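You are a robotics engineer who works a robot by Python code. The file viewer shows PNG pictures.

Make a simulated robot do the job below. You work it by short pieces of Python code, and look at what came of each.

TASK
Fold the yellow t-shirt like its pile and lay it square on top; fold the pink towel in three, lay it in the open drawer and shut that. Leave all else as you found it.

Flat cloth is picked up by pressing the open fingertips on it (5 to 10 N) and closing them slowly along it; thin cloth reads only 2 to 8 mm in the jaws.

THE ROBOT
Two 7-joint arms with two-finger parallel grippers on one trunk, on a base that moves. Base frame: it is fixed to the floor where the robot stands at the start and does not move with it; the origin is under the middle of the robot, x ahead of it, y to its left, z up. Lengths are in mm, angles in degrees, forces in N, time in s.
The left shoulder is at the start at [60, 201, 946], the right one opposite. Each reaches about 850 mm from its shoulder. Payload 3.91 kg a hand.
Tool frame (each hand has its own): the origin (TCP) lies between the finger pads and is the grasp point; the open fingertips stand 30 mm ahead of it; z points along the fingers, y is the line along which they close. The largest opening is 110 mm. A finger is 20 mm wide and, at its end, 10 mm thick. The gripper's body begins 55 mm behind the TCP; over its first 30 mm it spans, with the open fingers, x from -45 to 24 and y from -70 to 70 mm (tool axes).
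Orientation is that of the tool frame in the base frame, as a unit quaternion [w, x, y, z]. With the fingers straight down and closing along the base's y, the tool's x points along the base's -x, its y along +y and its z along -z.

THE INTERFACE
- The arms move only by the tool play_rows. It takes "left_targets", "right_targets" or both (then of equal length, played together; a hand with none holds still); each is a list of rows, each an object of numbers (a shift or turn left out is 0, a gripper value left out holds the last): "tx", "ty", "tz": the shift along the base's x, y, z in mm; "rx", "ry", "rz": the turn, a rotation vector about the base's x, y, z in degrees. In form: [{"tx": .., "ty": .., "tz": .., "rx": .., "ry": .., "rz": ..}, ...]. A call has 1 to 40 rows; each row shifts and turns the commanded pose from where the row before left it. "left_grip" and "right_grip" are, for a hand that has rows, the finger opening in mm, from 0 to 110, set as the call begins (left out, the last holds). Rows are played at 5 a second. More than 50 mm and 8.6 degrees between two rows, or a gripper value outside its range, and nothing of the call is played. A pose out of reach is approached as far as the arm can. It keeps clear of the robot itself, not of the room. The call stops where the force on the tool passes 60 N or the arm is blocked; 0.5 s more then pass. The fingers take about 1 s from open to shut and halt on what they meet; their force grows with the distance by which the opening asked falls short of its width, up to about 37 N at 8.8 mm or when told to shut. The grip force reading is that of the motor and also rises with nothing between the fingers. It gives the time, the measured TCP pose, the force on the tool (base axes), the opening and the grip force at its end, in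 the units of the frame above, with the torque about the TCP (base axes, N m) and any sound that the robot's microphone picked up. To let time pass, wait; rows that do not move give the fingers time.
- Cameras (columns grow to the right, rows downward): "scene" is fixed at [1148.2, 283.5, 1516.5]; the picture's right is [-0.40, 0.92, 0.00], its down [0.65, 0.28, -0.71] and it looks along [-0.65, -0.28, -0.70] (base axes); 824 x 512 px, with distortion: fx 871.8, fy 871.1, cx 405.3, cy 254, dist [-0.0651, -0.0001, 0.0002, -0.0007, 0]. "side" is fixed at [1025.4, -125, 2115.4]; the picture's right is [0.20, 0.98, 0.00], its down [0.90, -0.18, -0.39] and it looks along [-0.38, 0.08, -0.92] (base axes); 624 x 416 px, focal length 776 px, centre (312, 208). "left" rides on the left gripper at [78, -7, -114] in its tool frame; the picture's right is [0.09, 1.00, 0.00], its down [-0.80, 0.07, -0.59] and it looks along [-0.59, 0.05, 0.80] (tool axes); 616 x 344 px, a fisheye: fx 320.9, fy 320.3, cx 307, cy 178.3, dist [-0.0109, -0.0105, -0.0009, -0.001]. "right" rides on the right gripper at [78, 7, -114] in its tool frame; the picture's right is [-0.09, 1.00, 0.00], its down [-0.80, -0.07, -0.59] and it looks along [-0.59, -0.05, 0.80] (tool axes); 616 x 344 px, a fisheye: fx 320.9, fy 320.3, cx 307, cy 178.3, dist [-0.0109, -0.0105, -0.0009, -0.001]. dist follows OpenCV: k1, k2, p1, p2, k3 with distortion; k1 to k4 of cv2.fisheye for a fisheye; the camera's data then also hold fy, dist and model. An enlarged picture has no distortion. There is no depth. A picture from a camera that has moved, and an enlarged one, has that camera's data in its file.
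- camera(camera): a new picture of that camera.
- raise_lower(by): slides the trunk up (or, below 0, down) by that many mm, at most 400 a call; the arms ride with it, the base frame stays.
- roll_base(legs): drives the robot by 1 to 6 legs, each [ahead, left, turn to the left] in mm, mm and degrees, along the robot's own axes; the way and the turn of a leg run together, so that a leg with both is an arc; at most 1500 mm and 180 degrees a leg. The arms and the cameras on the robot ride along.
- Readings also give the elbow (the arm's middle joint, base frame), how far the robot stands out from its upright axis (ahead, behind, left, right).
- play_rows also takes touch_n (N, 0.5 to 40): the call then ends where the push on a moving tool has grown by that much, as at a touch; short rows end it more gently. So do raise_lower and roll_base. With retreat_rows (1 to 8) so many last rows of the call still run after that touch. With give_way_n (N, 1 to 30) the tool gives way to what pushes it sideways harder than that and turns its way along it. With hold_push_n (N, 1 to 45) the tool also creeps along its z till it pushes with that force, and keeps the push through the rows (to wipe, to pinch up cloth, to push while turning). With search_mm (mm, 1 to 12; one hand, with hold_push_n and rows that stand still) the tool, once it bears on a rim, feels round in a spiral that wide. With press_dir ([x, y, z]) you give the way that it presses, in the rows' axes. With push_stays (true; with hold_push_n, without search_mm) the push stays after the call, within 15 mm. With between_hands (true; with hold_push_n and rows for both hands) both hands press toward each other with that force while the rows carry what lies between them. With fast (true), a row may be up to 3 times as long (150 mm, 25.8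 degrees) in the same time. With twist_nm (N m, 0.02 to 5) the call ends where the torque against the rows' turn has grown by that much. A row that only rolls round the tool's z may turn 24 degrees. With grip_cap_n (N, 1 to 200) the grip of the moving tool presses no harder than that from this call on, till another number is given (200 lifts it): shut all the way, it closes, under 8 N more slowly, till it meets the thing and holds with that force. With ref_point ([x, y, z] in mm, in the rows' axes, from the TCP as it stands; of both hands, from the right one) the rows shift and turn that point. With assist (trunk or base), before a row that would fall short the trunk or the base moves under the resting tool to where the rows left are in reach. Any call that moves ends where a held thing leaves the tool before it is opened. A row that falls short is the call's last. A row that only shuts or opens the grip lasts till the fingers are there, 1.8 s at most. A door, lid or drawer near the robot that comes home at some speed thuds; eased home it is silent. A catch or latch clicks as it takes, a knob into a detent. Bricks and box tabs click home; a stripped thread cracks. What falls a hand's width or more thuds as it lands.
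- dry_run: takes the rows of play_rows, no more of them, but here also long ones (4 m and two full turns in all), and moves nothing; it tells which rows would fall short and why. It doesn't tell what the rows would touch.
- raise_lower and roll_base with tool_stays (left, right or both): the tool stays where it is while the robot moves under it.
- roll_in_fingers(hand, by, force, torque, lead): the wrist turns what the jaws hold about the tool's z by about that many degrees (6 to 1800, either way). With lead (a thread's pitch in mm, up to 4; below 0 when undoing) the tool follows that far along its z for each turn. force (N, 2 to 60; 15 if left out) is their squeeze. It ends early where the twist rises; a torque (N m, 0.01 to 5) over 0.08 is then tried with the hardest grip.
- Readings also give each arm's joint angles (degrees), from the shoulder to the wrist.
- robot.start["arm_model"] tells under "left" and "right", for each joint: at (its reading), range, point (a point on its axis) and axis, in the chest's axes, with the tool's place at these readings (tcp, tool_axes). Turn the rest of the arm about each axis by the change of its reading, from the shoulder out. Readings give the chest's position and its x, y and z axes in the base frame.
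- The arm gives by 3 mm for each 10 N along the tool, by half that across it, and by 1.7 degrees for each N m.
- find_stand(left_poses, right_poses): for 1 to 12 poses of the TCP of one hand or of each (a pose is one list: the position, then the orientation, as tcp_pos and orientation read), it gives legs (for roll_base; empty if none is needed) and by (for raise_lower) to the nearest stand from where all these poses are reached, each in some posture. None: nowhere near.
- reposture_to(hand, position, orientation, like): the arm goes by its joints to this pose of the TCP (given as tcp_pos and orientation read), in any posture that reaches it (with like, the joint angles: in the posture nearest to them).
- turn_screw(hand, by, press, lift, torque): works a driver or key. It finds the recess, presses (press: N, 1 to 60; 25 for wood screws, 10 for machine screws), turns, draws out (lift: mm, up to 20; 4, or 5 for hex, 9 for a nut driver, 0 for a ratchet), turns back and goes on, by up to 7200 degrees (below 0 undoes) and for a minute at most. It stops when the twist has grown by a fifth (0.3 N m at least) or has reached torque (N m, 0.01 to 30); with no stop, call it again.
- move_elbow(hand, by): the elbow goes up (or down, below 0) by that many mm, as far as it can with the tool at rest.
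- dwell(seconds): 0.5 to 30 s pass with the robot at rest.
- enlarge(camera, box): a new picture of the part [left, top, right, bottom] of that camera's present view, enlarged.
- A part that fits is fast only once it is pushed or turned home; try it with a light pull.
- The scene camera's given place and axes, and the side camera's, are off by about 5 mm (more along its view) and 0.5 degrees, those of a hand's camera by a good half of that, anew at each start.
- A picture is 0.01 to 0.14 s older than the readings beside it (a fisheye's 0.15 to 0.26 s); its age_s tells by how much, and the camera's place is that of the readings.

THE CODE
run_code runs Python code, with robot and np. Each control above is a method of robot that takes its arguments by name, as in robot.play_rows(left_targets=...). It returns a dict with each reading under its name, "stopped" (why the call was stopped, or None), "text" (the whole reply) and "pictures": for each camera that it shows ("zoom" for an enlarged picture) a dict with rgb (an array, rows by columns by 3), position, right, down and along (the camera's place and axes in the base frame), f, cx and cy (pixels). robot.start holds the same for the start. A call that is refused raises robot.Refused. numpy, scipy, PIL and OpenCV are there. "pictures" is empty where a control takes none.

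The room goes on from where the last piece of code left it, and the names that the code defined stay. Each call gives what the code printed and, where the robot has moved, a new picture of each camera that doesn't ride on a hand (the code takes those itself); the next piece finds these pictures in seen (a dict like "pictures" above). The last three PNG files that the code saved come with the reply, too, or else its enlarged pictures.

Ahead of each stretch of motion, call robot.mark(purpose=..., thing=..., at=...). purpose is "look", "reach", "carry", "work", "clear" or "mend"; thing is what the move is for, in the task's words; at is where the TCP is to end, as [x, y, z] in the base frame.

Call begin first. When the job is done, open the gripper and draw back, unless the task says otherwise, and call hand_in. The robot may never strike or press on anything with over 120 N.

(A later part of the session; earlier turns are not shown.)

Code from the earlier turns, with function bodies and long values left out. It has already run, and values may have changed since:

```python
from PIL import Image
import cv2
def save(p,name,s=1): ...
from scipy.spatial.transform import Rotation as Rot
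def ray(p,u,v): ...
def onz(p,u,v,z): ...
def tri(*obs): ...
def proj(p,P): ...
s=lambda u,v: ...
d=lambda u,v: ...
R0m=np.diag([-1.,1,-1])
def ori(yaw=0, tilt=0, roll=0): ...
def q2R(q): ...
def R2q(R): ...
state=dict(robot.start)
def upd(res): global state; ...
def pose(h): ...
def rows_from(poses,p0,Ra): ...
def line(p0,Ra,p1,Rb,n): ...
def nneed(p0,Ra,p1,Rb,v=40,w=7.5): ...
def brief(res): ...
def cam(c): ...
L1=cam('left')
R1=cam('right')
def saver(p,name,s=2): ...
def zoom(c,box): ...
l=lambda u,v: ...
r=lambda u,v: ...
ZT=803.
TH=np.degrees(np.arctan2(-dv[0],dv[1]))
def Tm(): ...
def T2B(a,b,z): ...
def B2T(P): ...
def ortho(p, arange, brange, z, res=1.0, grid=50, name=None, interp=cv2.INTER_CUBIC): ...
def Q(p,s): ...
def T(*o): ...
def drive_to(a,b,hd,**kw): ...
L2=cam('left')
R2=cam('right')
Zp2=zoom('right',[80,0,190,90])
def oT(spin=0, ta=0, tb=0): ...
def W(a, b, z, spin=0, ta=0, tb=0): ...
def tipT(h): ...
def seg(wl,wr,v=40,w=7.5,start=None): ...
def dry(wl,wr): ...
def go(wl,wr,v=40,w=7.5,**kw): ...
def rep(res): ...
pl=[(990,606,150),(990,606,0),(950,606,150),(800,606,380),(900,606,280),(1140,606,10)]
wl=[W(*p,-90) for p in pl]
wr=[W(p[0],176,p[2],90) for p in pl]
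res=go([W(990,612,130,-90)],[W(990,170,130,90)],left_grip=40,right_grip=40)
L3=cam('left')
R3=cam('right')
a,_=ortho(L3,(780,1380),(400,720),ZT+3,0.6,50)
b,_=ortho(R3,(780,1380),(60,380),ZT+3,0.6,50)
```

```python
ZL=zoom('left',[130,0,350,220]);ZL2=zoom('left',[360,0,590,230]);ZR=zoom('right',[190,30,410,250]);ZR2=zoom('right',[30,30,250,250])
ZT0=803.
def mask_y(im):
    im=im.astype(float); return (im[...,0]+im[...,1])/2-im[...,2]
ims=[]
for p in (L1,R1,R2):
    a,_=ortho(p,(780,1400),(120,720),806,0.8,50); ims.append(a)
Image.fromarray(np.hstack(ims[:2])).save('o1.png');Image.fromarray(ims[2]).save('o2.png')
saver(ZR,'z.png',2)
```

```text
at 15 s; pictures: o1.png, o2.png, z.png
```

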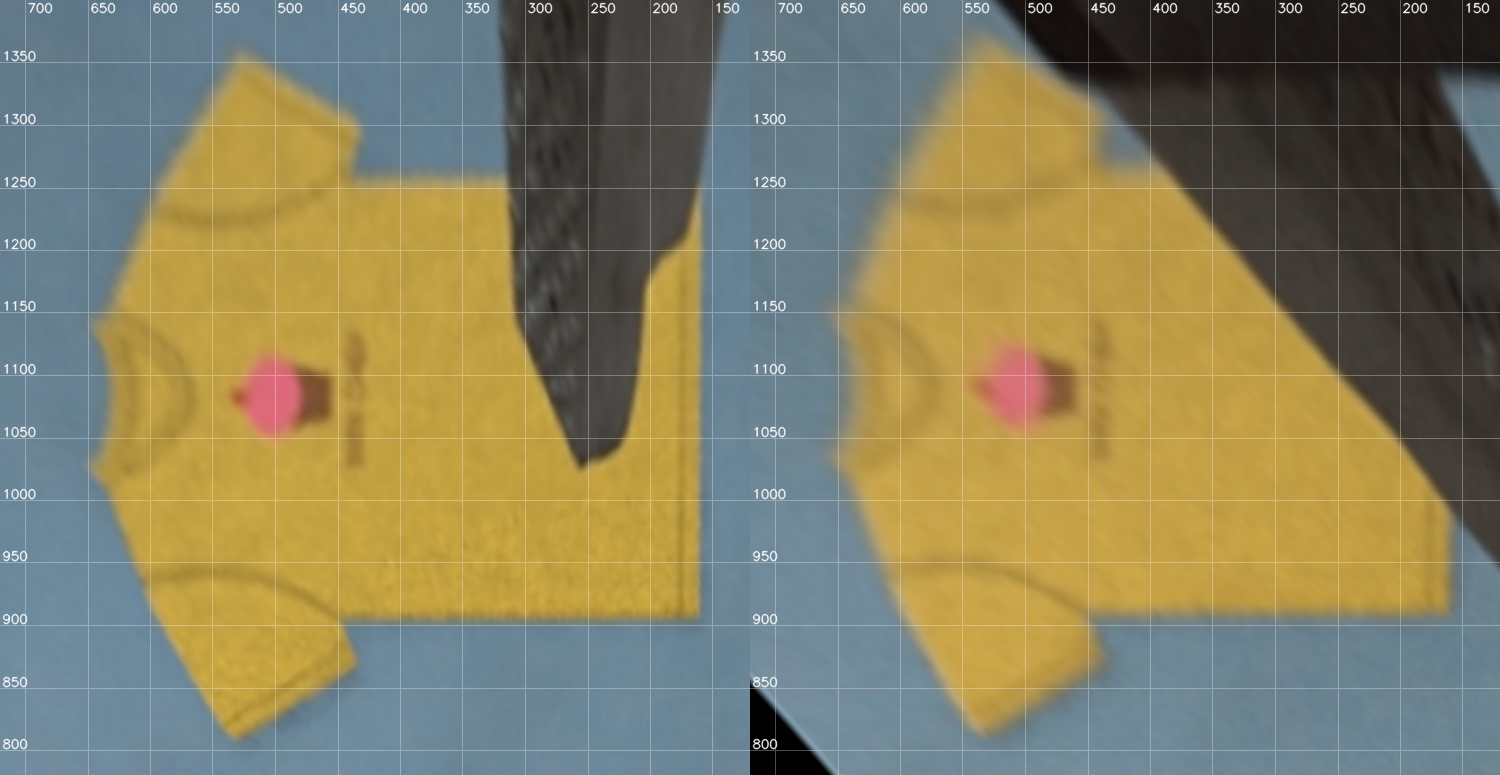

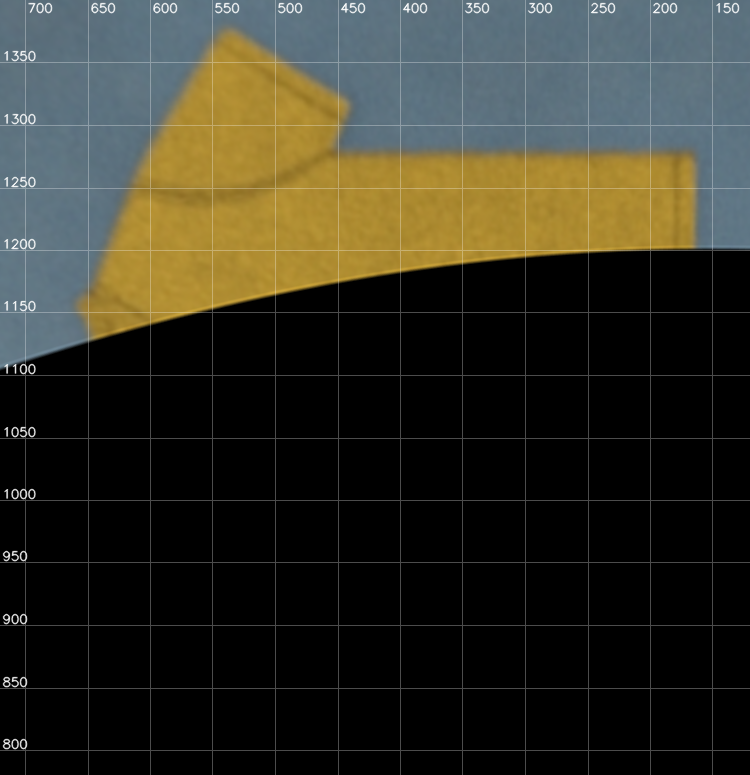

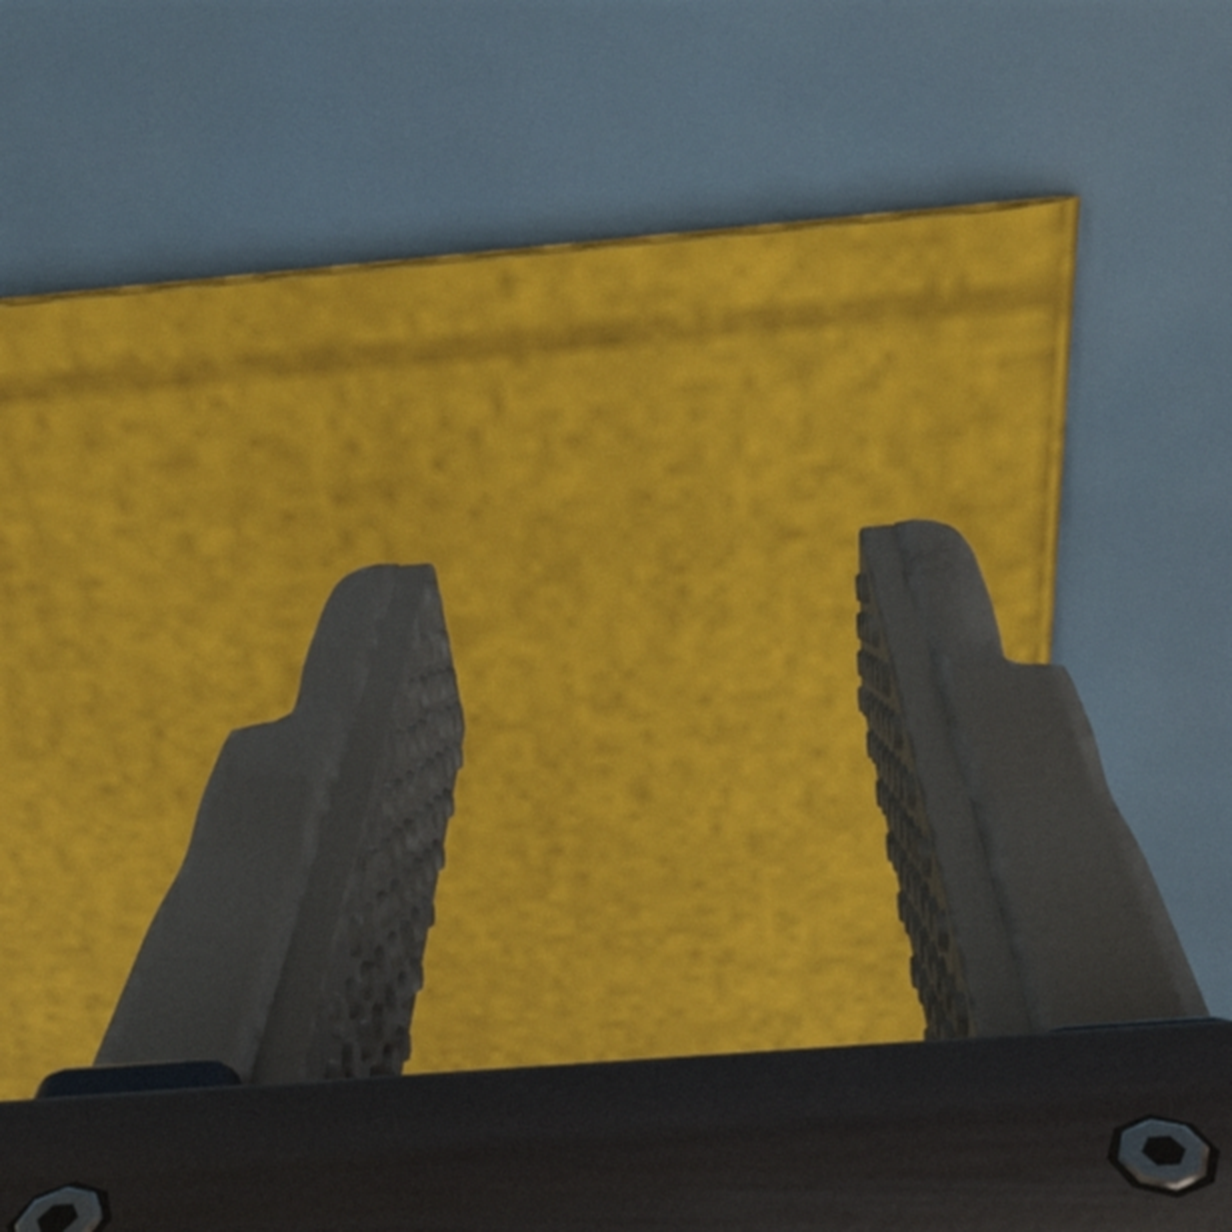

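```python
from scipy.optimize import least_squares
obs={ 'L1':(L1,'left',0,dict(hemN=(906,162),armN=(905,450),slNl=(871,436),slNt=(809,533),seamN=(935,608),tipN=(1027,652),tipF=(1139,651),cherry=(1084,532),armF=(1259,447),slFl=(1301,433),slFt=(1357,527))),
 'R1':(R1,'right',0,dict(hemN=(910,161),armN=(909,451),slNl=(874,435),slNt=(812,536),tipN=(1034,659),tipF=(1148,660),cherry=(1091,535),slFt=(1371,533))),
 'R2':(R2,'right',1,dict(hemF=(1278,164),armF=(1278,456),slFl=(1319,440),slFt=(1378,538),tipF=(1158,661))),
 'L3':(L3,'left',1,dict(tipN=(1040,669),tipF=(1153,669),cherry=(1096,547),armF=(1273,466),slFl=(1316,450),slFt=(1373,544),slNt=(820,547),seamN=(946,626))),
 'R3':(R3,'right',1,dict(hemN=(921,166),hemF=(1280,166)))}
names=sorted({k for o in obs.values() for k in o[3]})
def camR(p): return np.stack([p['right'],p['down'],p['along']],1)
def corr(p,x):
    Rm=camR(p); R2_=Rm@Rot.from_rotvec(x[3:6],degrees=True).as_matrix()
    q=dict(p); q['position']=np.array(p['position'])+Rm@x[:3]; q['right'],q['down'],q['along']=R2_.T; return q
fing=[]
for (p,h,px) in ((L3,'left',[(531,224),(698,238)]),(R3,'right',[(522,244),(695,231)])):
    pp,RR=pose(h); op=state[h+'_opening']
    for sg,(u,v) in zip((-1,1),px): fing.append((p,h,pp+RR.apply([10,sg*op/2,30]),np.array([u/2-.25,v/2-.25])))
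for f_ in fing: print(proj(f_[0],f_[2]),f_[3])
def resid(x,zfix=None):
    c={'left':x[:6],'right':x[6:12]}; z=x[12]; off=x[13:16]; P=x[16:].reshape(-1,2); out=[]
    for k,(p,h,mv,dd) in obs.items():
        q=corr(p,c[h])
        for nme,ab in dd.items():
            uv=proj(p,T2B(*ab,806))[0]; X=T2B(*P[names.index(nme)],z)
            if mv: X=Rot.from_euler('z',off[2],degrees=True).apply(X-[457,473,0])+[457+off[0],473+off[1],0]
            out+=list((proj(q,X)[0]-uv)/0.5)
    for p,h,X,uv in fing: out+=list((proj(corr(p,c[h]),X)[0]-uv)/2)
    for h in c: out+=list(c[h][:3]/2.5)+list(c[h][3:]/0.25)
    out+=list(off/[8,8,.5])
    if zfix: out.append((z-zfix)/0.5)
    return np.array(out)
P0=[next(o[3][n] for o in obs.values() if n in o[3]) for n in names]
x0=np.r_[np.zeros(12),806,0,0,0,np.ravel(P0)]
so=least_squares(resid,x0); np.set_printoptions(precision=2)
print(so.cost,so.x[:6],so.x[6:12],so.x[12],so.x[13:16]); print(dict(zip(names,so.x[16:].reshape(-1,2).round(0).tolist())))
```

```text
[[270.3 112.4]] [265.2 111.8]
[[350.3 118.9]] [348.8 118.8]
[[265.6 120.4]] [260.8 121.8]
[[346.5 113.9]] [347.2 115.2]
12.841787911139539 [ 1.69 -0.81  2.49 -0.36  0.05 -0.04] [ 1.16 -0.96  2.98  0.11  0.06  0.09] 800.7327137789438 [3.59 1.21 0.11]
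{'armF': [1276.0, 458.0], 'armN': [914.0, 458.0], 'cherry': [1096.0, 541.0], 'hemF': [1276.0, 165.0], 'hemN': [915.0, 166.0], 'seamN': [944.0, 621.0], 'slFl': [1319.0, 442.0], 'slFt': [1377.0, 538.0], 'slNl': [879.0, 443.0], 'slNt': [817.0, 542.0], 'tipF': [1154.0, 665.0], 'tipN': [1039.0, 665.0]}
at 15 s; pictures: none, as the robot has not moved
```

```python
np.set_printoptions(precision=1,suppress=True)
CC={'left':so.x[:6].copy(),'right':so.x[6:12].copy()}
res=go([W(1004,621,8,-90)],[W(1004,180,8,90)],v=30)
still=lambda n:[dict(tx=0) for _ in range(n)]
res=upd(robot.play_rows(left_targets=still(5),right_targets=still(5),hold_push_n=7));rep(res);print(res['text'])
L4=cam('left');R4=cam('right');saver(L4,'l.png',2);saver(R4,'r.png',2)
```

```text
stopped: None t 16.8
  left tip [1004.9  621.9    7.4] F [ 0.7  0.3 -0.4] open 39.6 g 0.0 J [  4  52  -5 100 -34  30 -67]
  right tip [1003.6  179.7    7.7] F [ 0.2 -0.2  0.3] open 40.3 g 0.0 J [  8  52   4 100 -46  34 -56]
stopped: None t 18.1
  left tip [1004.2  621.2   -0.8] F [-0.1  0.1  5.9] open 39.6 g 0.0 J [  4  53  -5  99 -34  29 -67]
  right tip [1003.7  180.    -0.7] F [-0.5  0.1  7.8] open 40.6 g 0.1 J [  8  54   4 100 -46  33 -55]
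t: 18.1
left_tcp_pos: [886.5, 779.9, 832.2]
left_orientation: [-0.001, 0.643, 0.765, 0.002]
left_contact_force: [-0.1, 0.1, 5.9]
left_mean force: [0.34, -0.02, 1.53]
left_moment: [-0.03, 0.09, -0.01]
left_opening: 39.6
left_grasp_force: 0.0
left_joint angles: [4.0, 53.1, -5.4, 99.3, -34.0, 29.2, -66.8]
left_elbow: [735.0, 812.0, 1310.0]
right_tcp_pos: [959.5, 345.0, 832.3]
right_orientation: [0.0, 0.765, -0.644, 0.002]
right_contact_force: [-0.5, 0.0, 7.8]
right_mean force: [0.1, 0.03, 1.76]
right_moment: [-0.04, 0.12, 0.0]
right_opening: 40.6
right_grasp_force: 0.1
right_joint angles: [7.7, 53.9, 3.5, 99.7, -46.2, 32.7, -55.1]
right_elbow: [835.0, 227.0, 1300.0]
left joints allow a turn about the tool's z of: [130.0, -320.0]
right joints allow a turn about the tool's z of: [310.0, -130.0]
trunk travel left (down, up): [-570.0, 20.0]
robot x, y, heading: [457.3, 472.8, 9.5]
stands out: [530.0, 290.0, 350.0, 370.0]
chest position: [460.5, 472.0, 1125.8]
chest axes: [[0.986, 0.1668, -0.0017], [-0.1668, 0.986, 0.0], [0.0016, 0.0003, 1.0]]
at 18 s; pictures: scene, side, l.png, r.png
```

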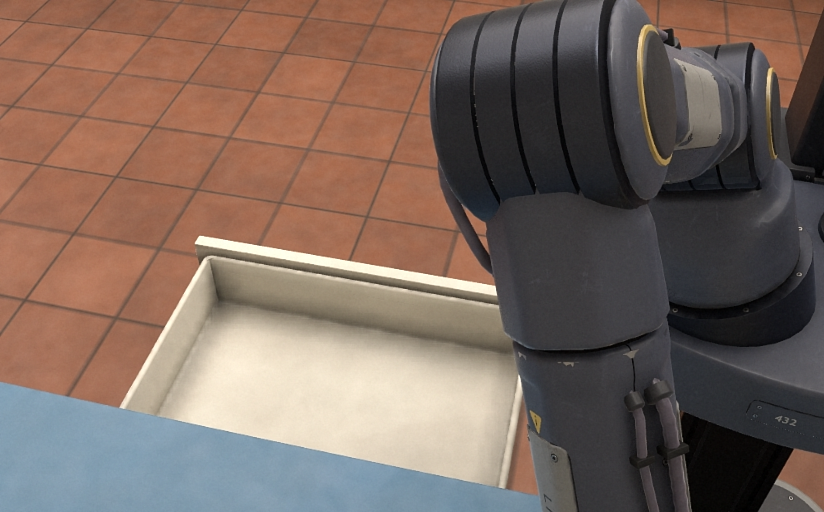

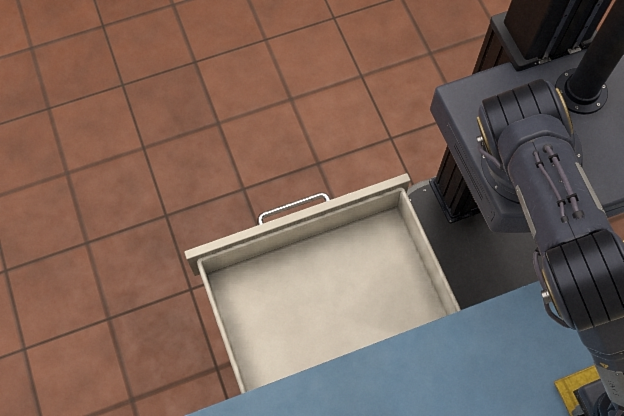

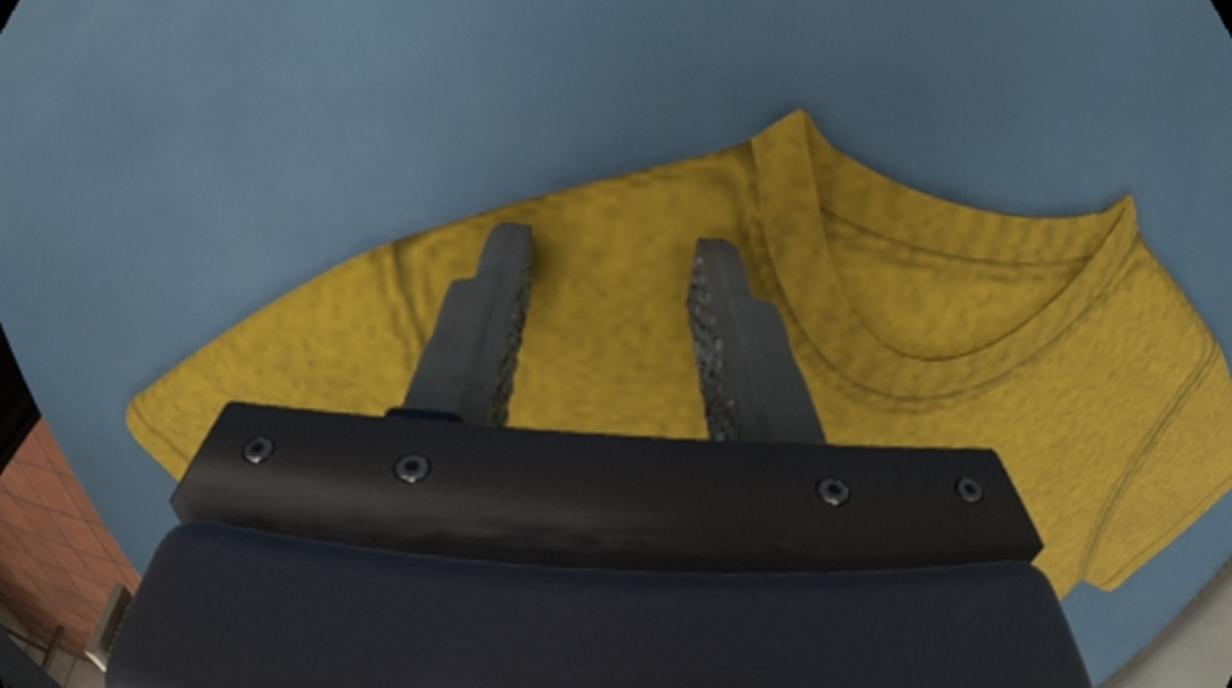

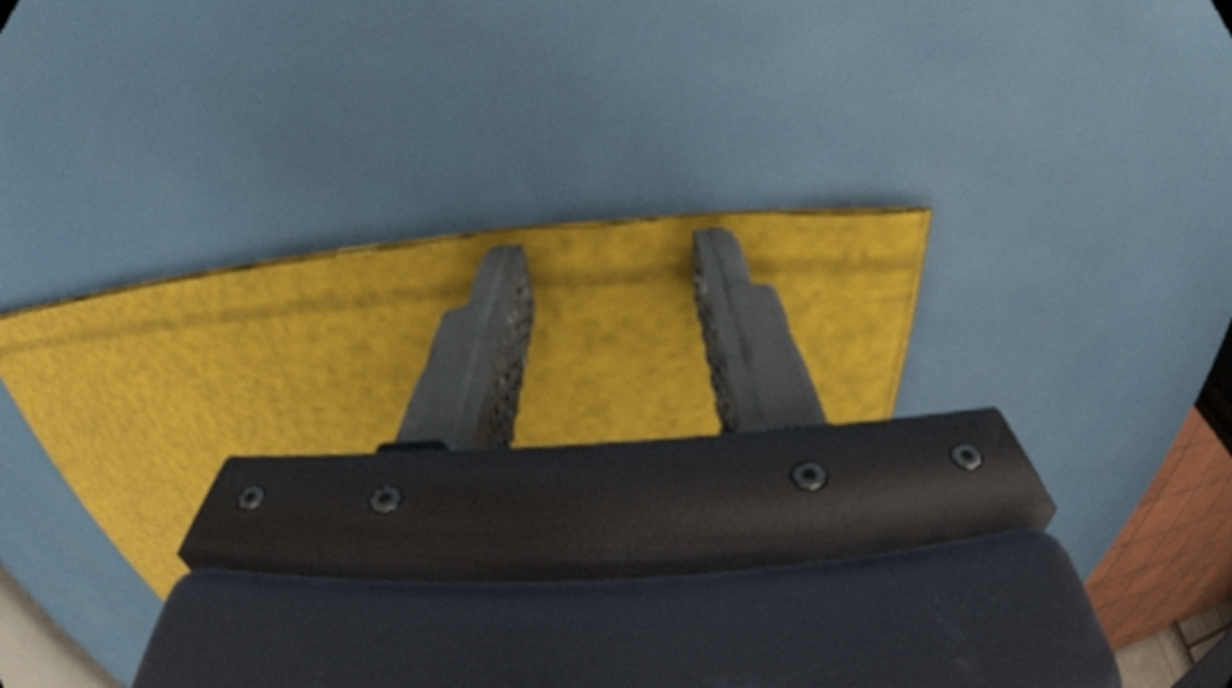

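```python
robot.mark(purpose='work',thing='yellow t-shirt',at=[float(v) for v in W(1004,621,0,-90)[0]])
res=upd(robot.play_rows(left_targets=still(8),right_targets=still(8),hold_push_n=7,left_grip=0,right_grip=0,grip_cap_n=7.5));rep(res)
def look(s=2):
    global Lc,Rc
    Lc=cam('left');Rc=cam('right');saver(Lc,'l.png',s);saver(Rc,'r.png',s)
look()
```

```text
stopped: None t 22.9
  left tip [1005.2  621.1   -0.8] F [0.1 0.4 7.3] open 5.3 g 4.5 J [  5  53  -5  99 -34  29 -67]
  right tip [1004.1  180.    -0.7] F [-1.   0.3  7.5] open 4.6 g 4.8 J [  7  54   3 100 -46  33 -55]
at 23 s; pictures: scene, side, l.png, r.png
```

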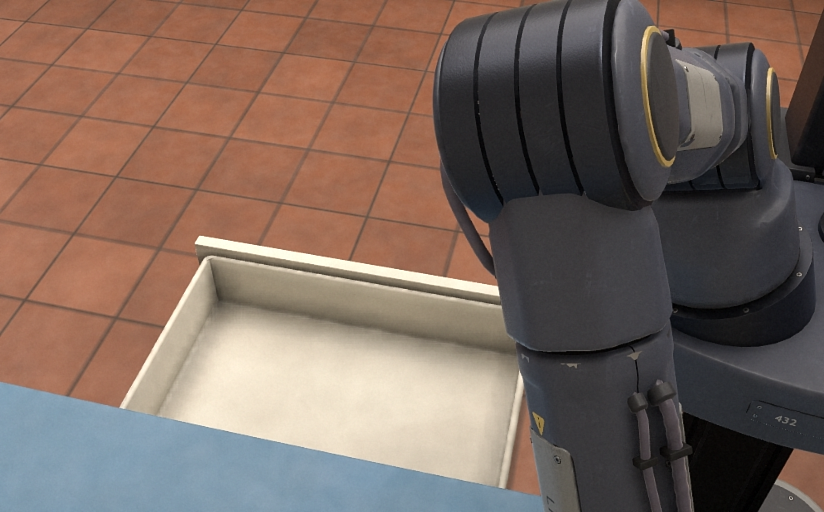

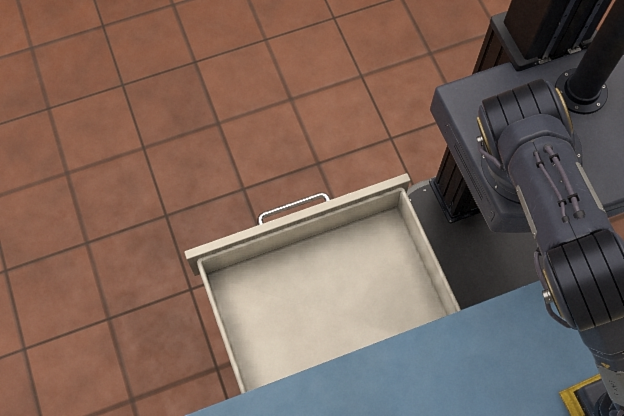

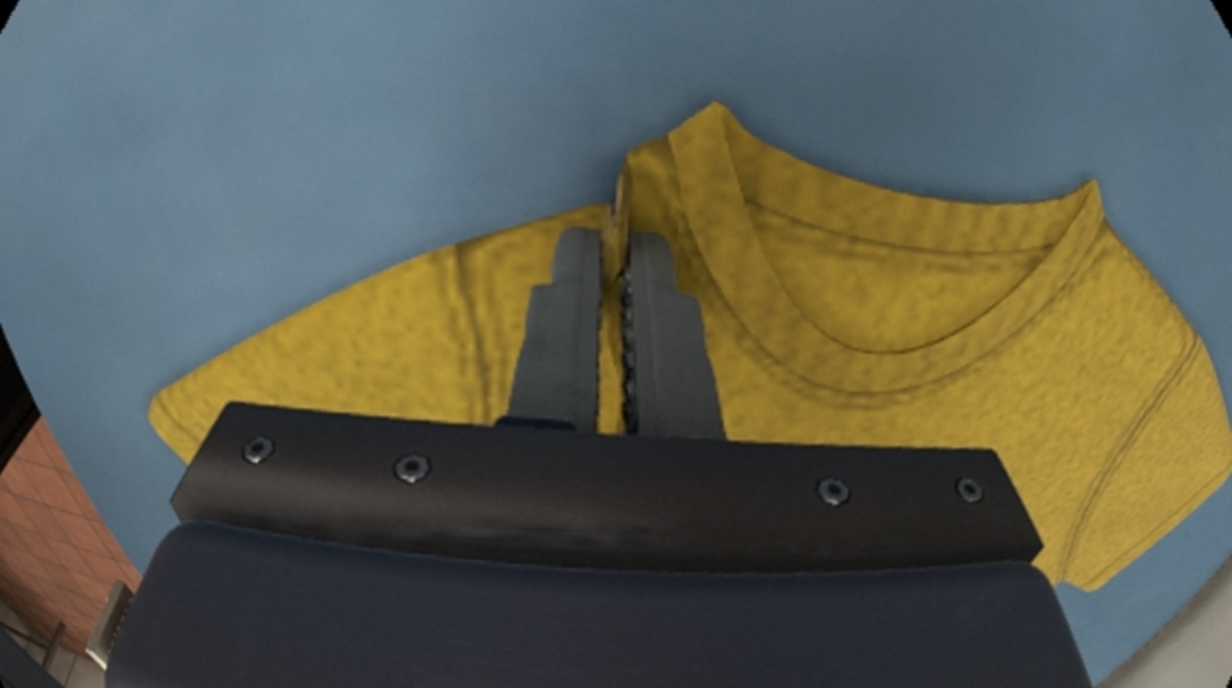

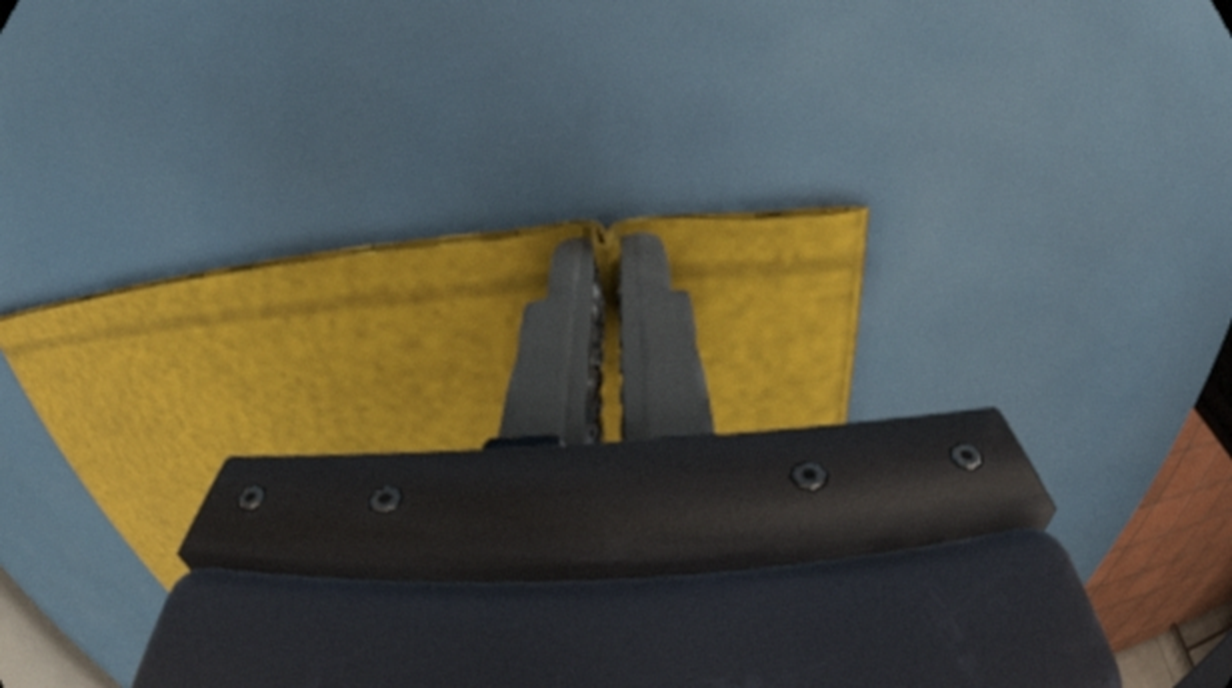

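```python
saver(zoom('right',[265,85,345,165]),'z1.png',1.6);saver(zoom('left',[265,60,355,150]),'z2.png',1.6)
```

```text
at 23 s; pictures: z1.png, z2.png
```

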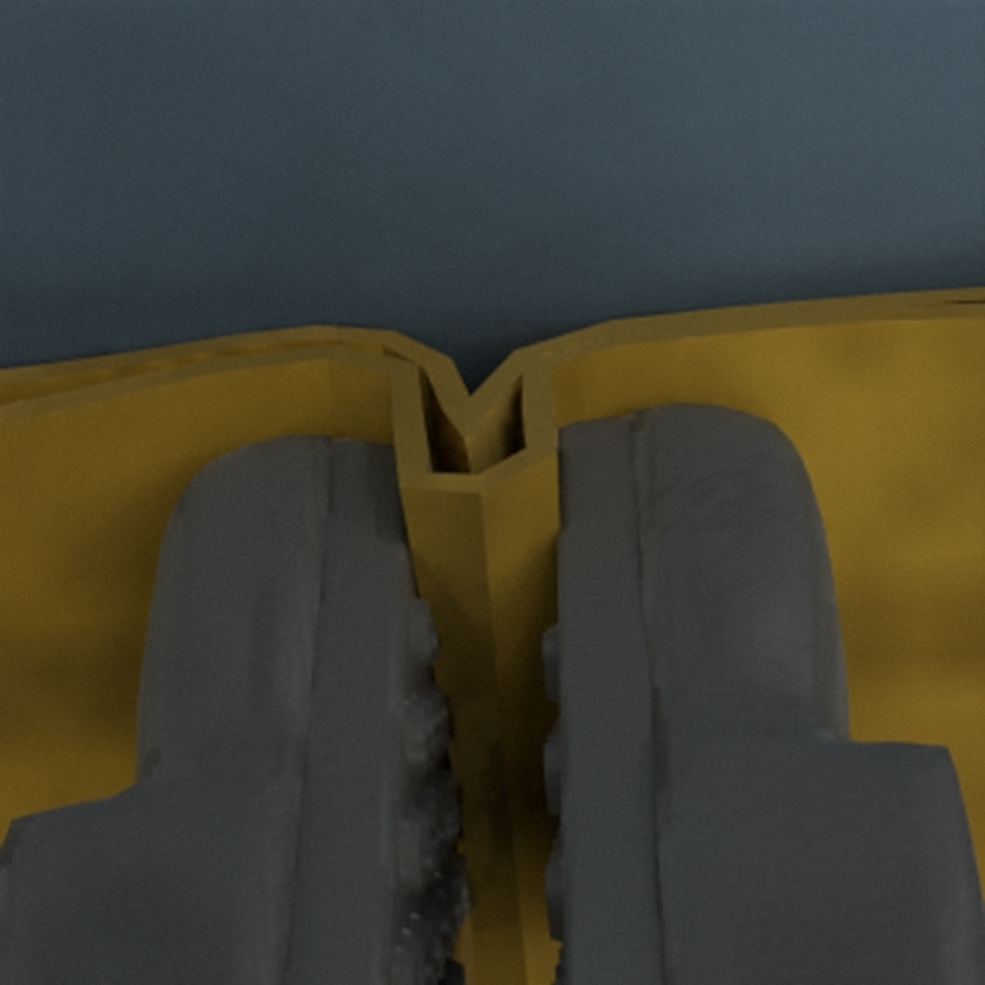

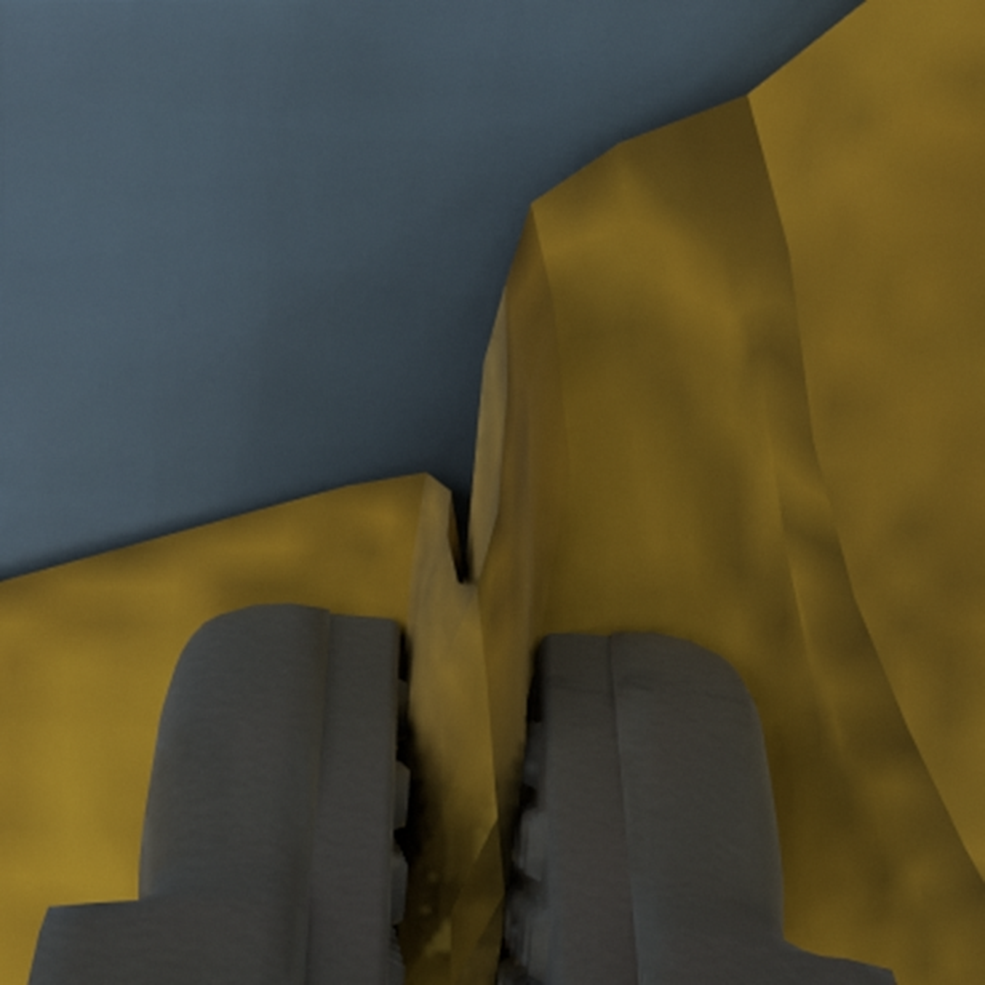

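```python
res=upd(robot.play_rows(left_targets=still(3),right_targets=still(3),left_grip=0,right_grip=0,grip_cap_n=200));rep(res)
res=go([W(1006,621,45,-90)],[W(1006,180,45,90)],v=12)
Lc=cam('left');Rc=cam('right')
Image.fromarray(np.vstack([cv2.resize(Lc['rgb'],None,fx=2,fy=2,interpolation=cv2.INTER_CUBIC),cv2.resize(Rc['rgb'],None,fx=2,fy=2,interpolation=cv2.INTER_CUBIC)])).save('lr.png')
saver(zoom('right',[245,55,375,185]),'z1.png',1.6)
```

```text
stopped: None t 23.6
  left tip [1005.2  621.1   -0.8] F [-0.   0.3  7.2] open 5.3 g 4.6 J [  5  53  -5  99 -34  29 -67]
  right tip [1004.1  180.    -0.7] F [-1.   0.2  7.5] open 4.6 g 4.8 J [  7  54   3 100 -46  33 -55]
stopped: None t 25.0
  left tip [1005.1  621.    42.5] F [ 0.5 -0.8 -0.3] open 3.3 g 36.8 J [  4  47  -3 101 -33  35 -69]
  right tip [1005.6  179.5   43.4] F [ 0.3  0.7 -0.4] open 4.6 g 3.8 J [  8  48   7 101 -43  38 -58]
at 25 s; pictures: scene, side, lr.png, z1.png
```

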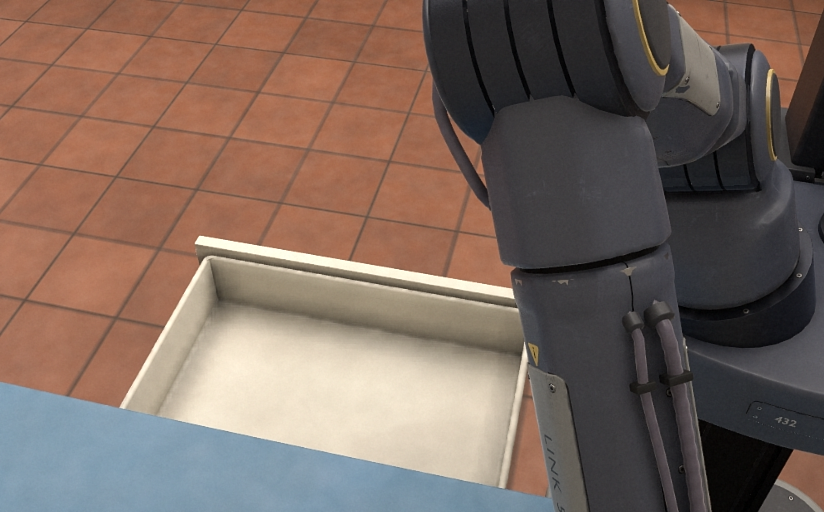

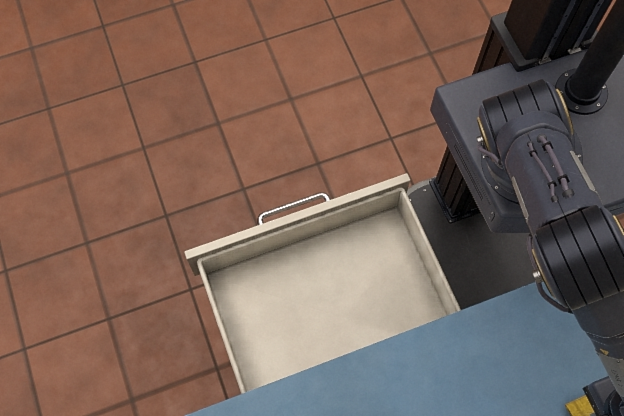

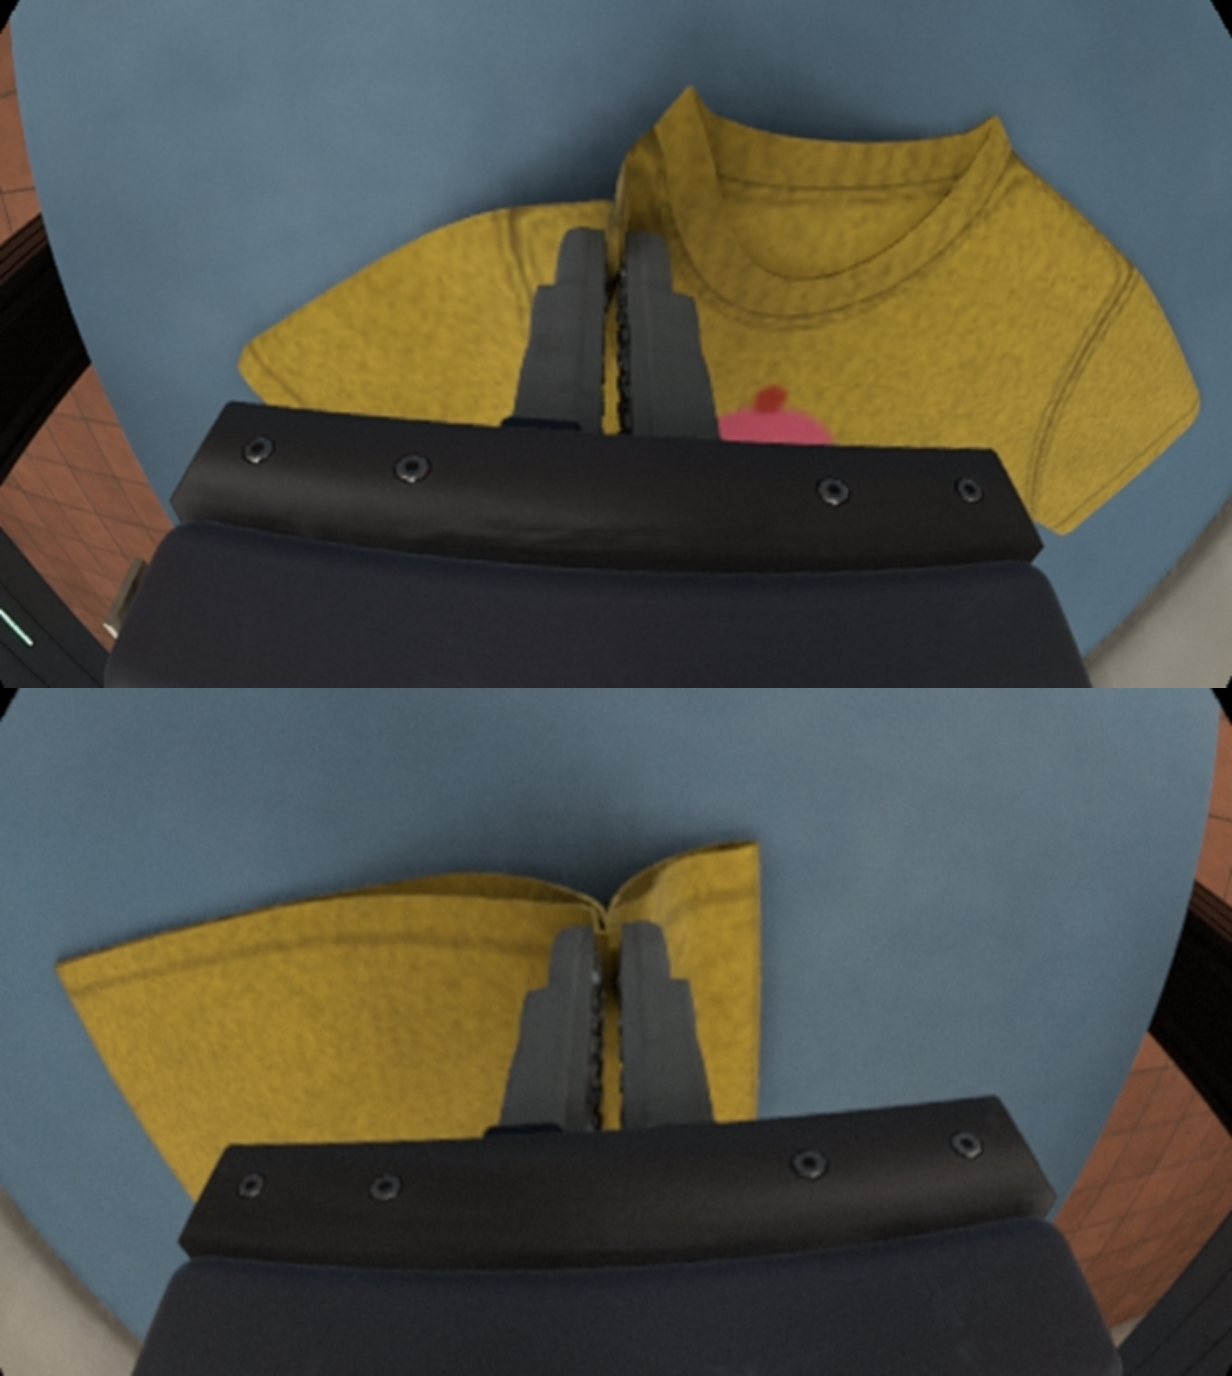

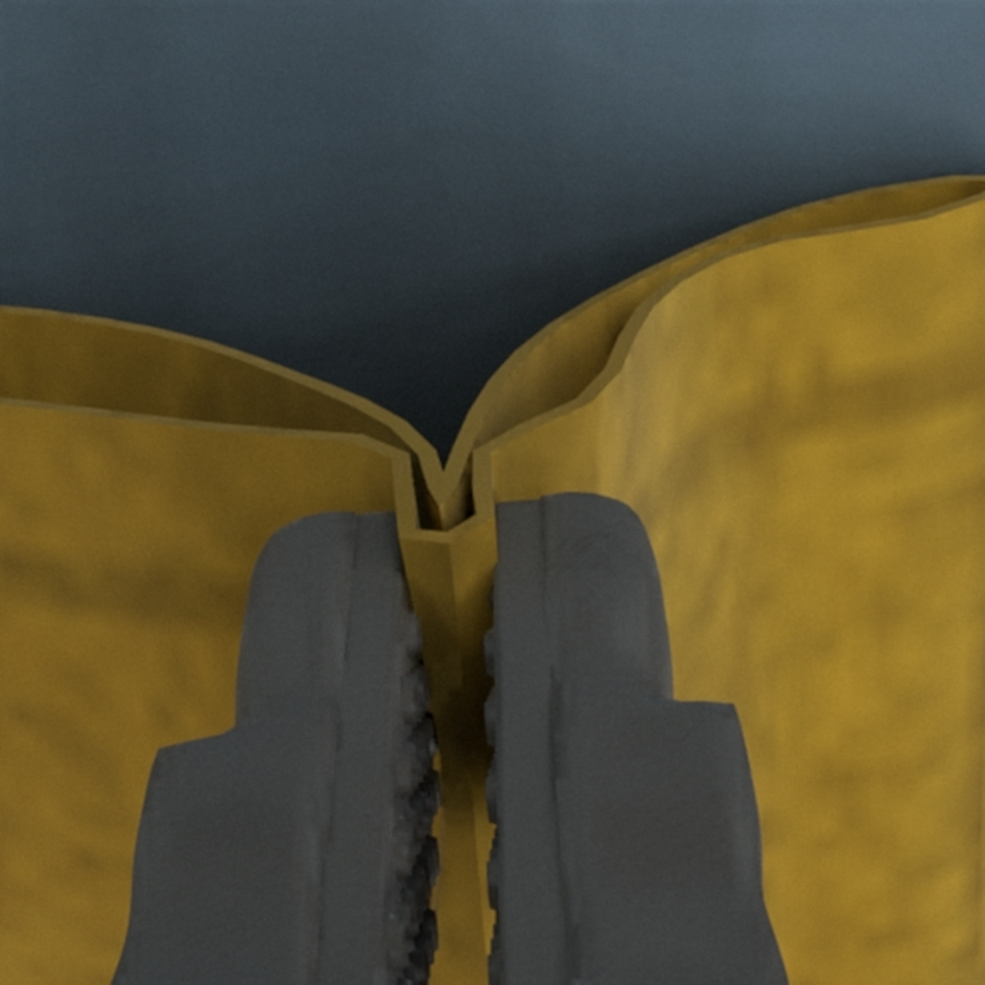

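```python
res=upd(robot.play_rows(right_targets=still(4),right_grip=0,grip_cap_n=200));rep(res)
def look(s=2,name='lr.png'):
    global Lc,Rc
    Lc=cam('left');Rc=cam('right')
    Image.fromarray(np.vstack([cv2.resize(x['rgb'][:260],None,fx=s,fy=s,interpolation=cv2.INTER_CUBIC) for x in (Lc,Rc)])).save(name)
saver(zoom('right',[245,55,375,185]),'z1.png',1.2)
```

```text
stopped: None t 26.0
  left tip [1005.1  621.    42.4] F [ 0.4 -0.8 -0.3] open 3.3 g 36.7 J [  4  47  -3 101 -33  35 -69]
  right tip [1005.4  179.4   43.1] F [ 0.2  0.6 -0.3] open 4.6 g 4.5 J [  8  48   7 101 -43  38 -58]
at 26 s; pictures: scene, side, z1.png
```

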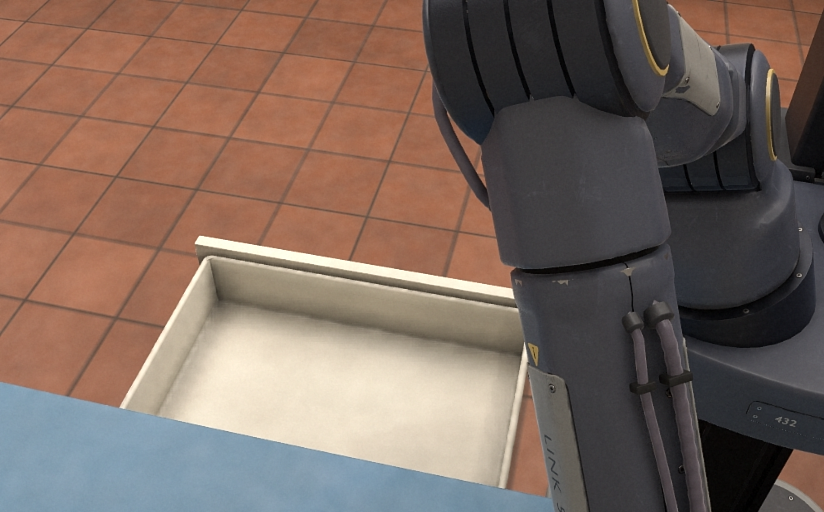

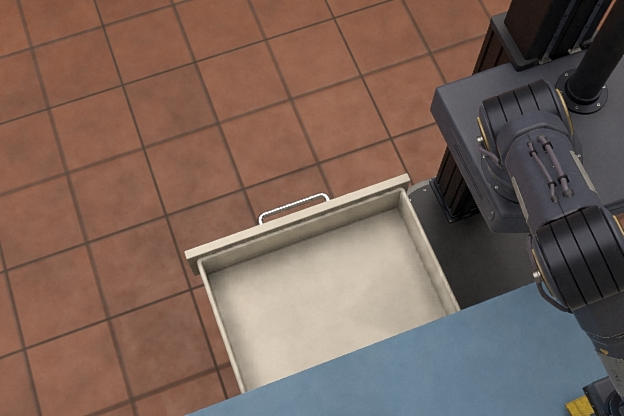

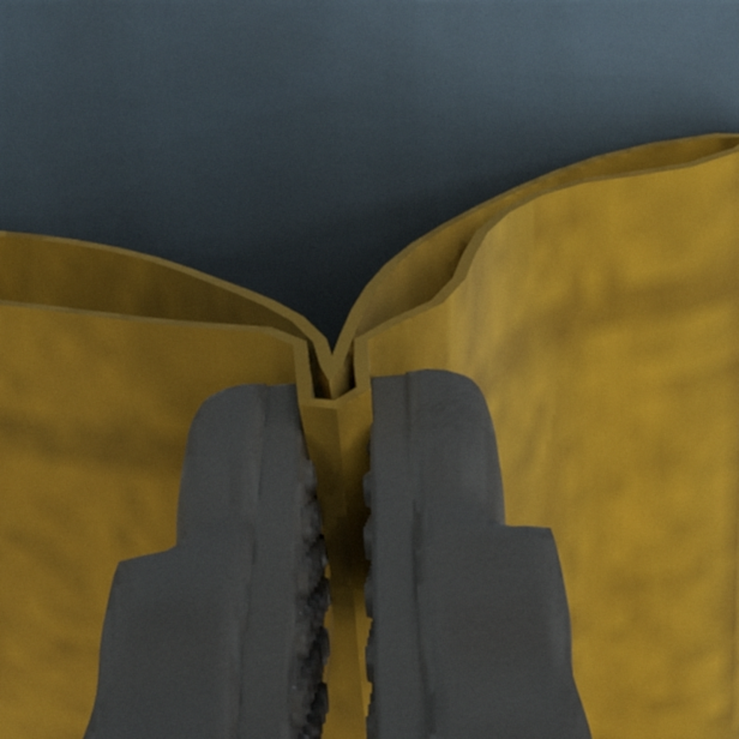

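```python
pth=[(1000,120),(975,200),(910,290),(830,365),(785,400)]
robot.mark(purpose='work',thing='yellow t-shirt',at=[float(v) for v in W(785,621,400,-90)[0]])
res=go([W(a,621.5,z,-90) for a,z in pth],[W(a,179,z,90) for a,z in pth],v=28)
res=upd(robot.dwell(seconds=1));rep(res)
look()
```

```text
stopped: None t 30.0
  left tip [784.5 621.7 401.1] F [ 0.6 -0.6 -0.2] open 3.3 g 37.1 J [ -7 -18  11 111 -16  93 -73]
  right tip [784.9 180.3 400.2] F [-0.   0.5 -0.2] open 4.6 g 4.8 J [  1 -18  21 111 -13  91 -71]
stopped: None t 31.5
  left tip [784.3 621.8 401. ] F [ 0.7 -0.7 -0.1] open 3.3 g 37.1 J [ -7 -18  11 111 -16  93 -73]
  right tip [784.7 180.3 400.2] F [-0.   0.5 -0.2] open 4.6 g 4.9 J [  2 -18  21 111 -13  91 -71]
at 32 s; pictures: scene, side, lr.png
```

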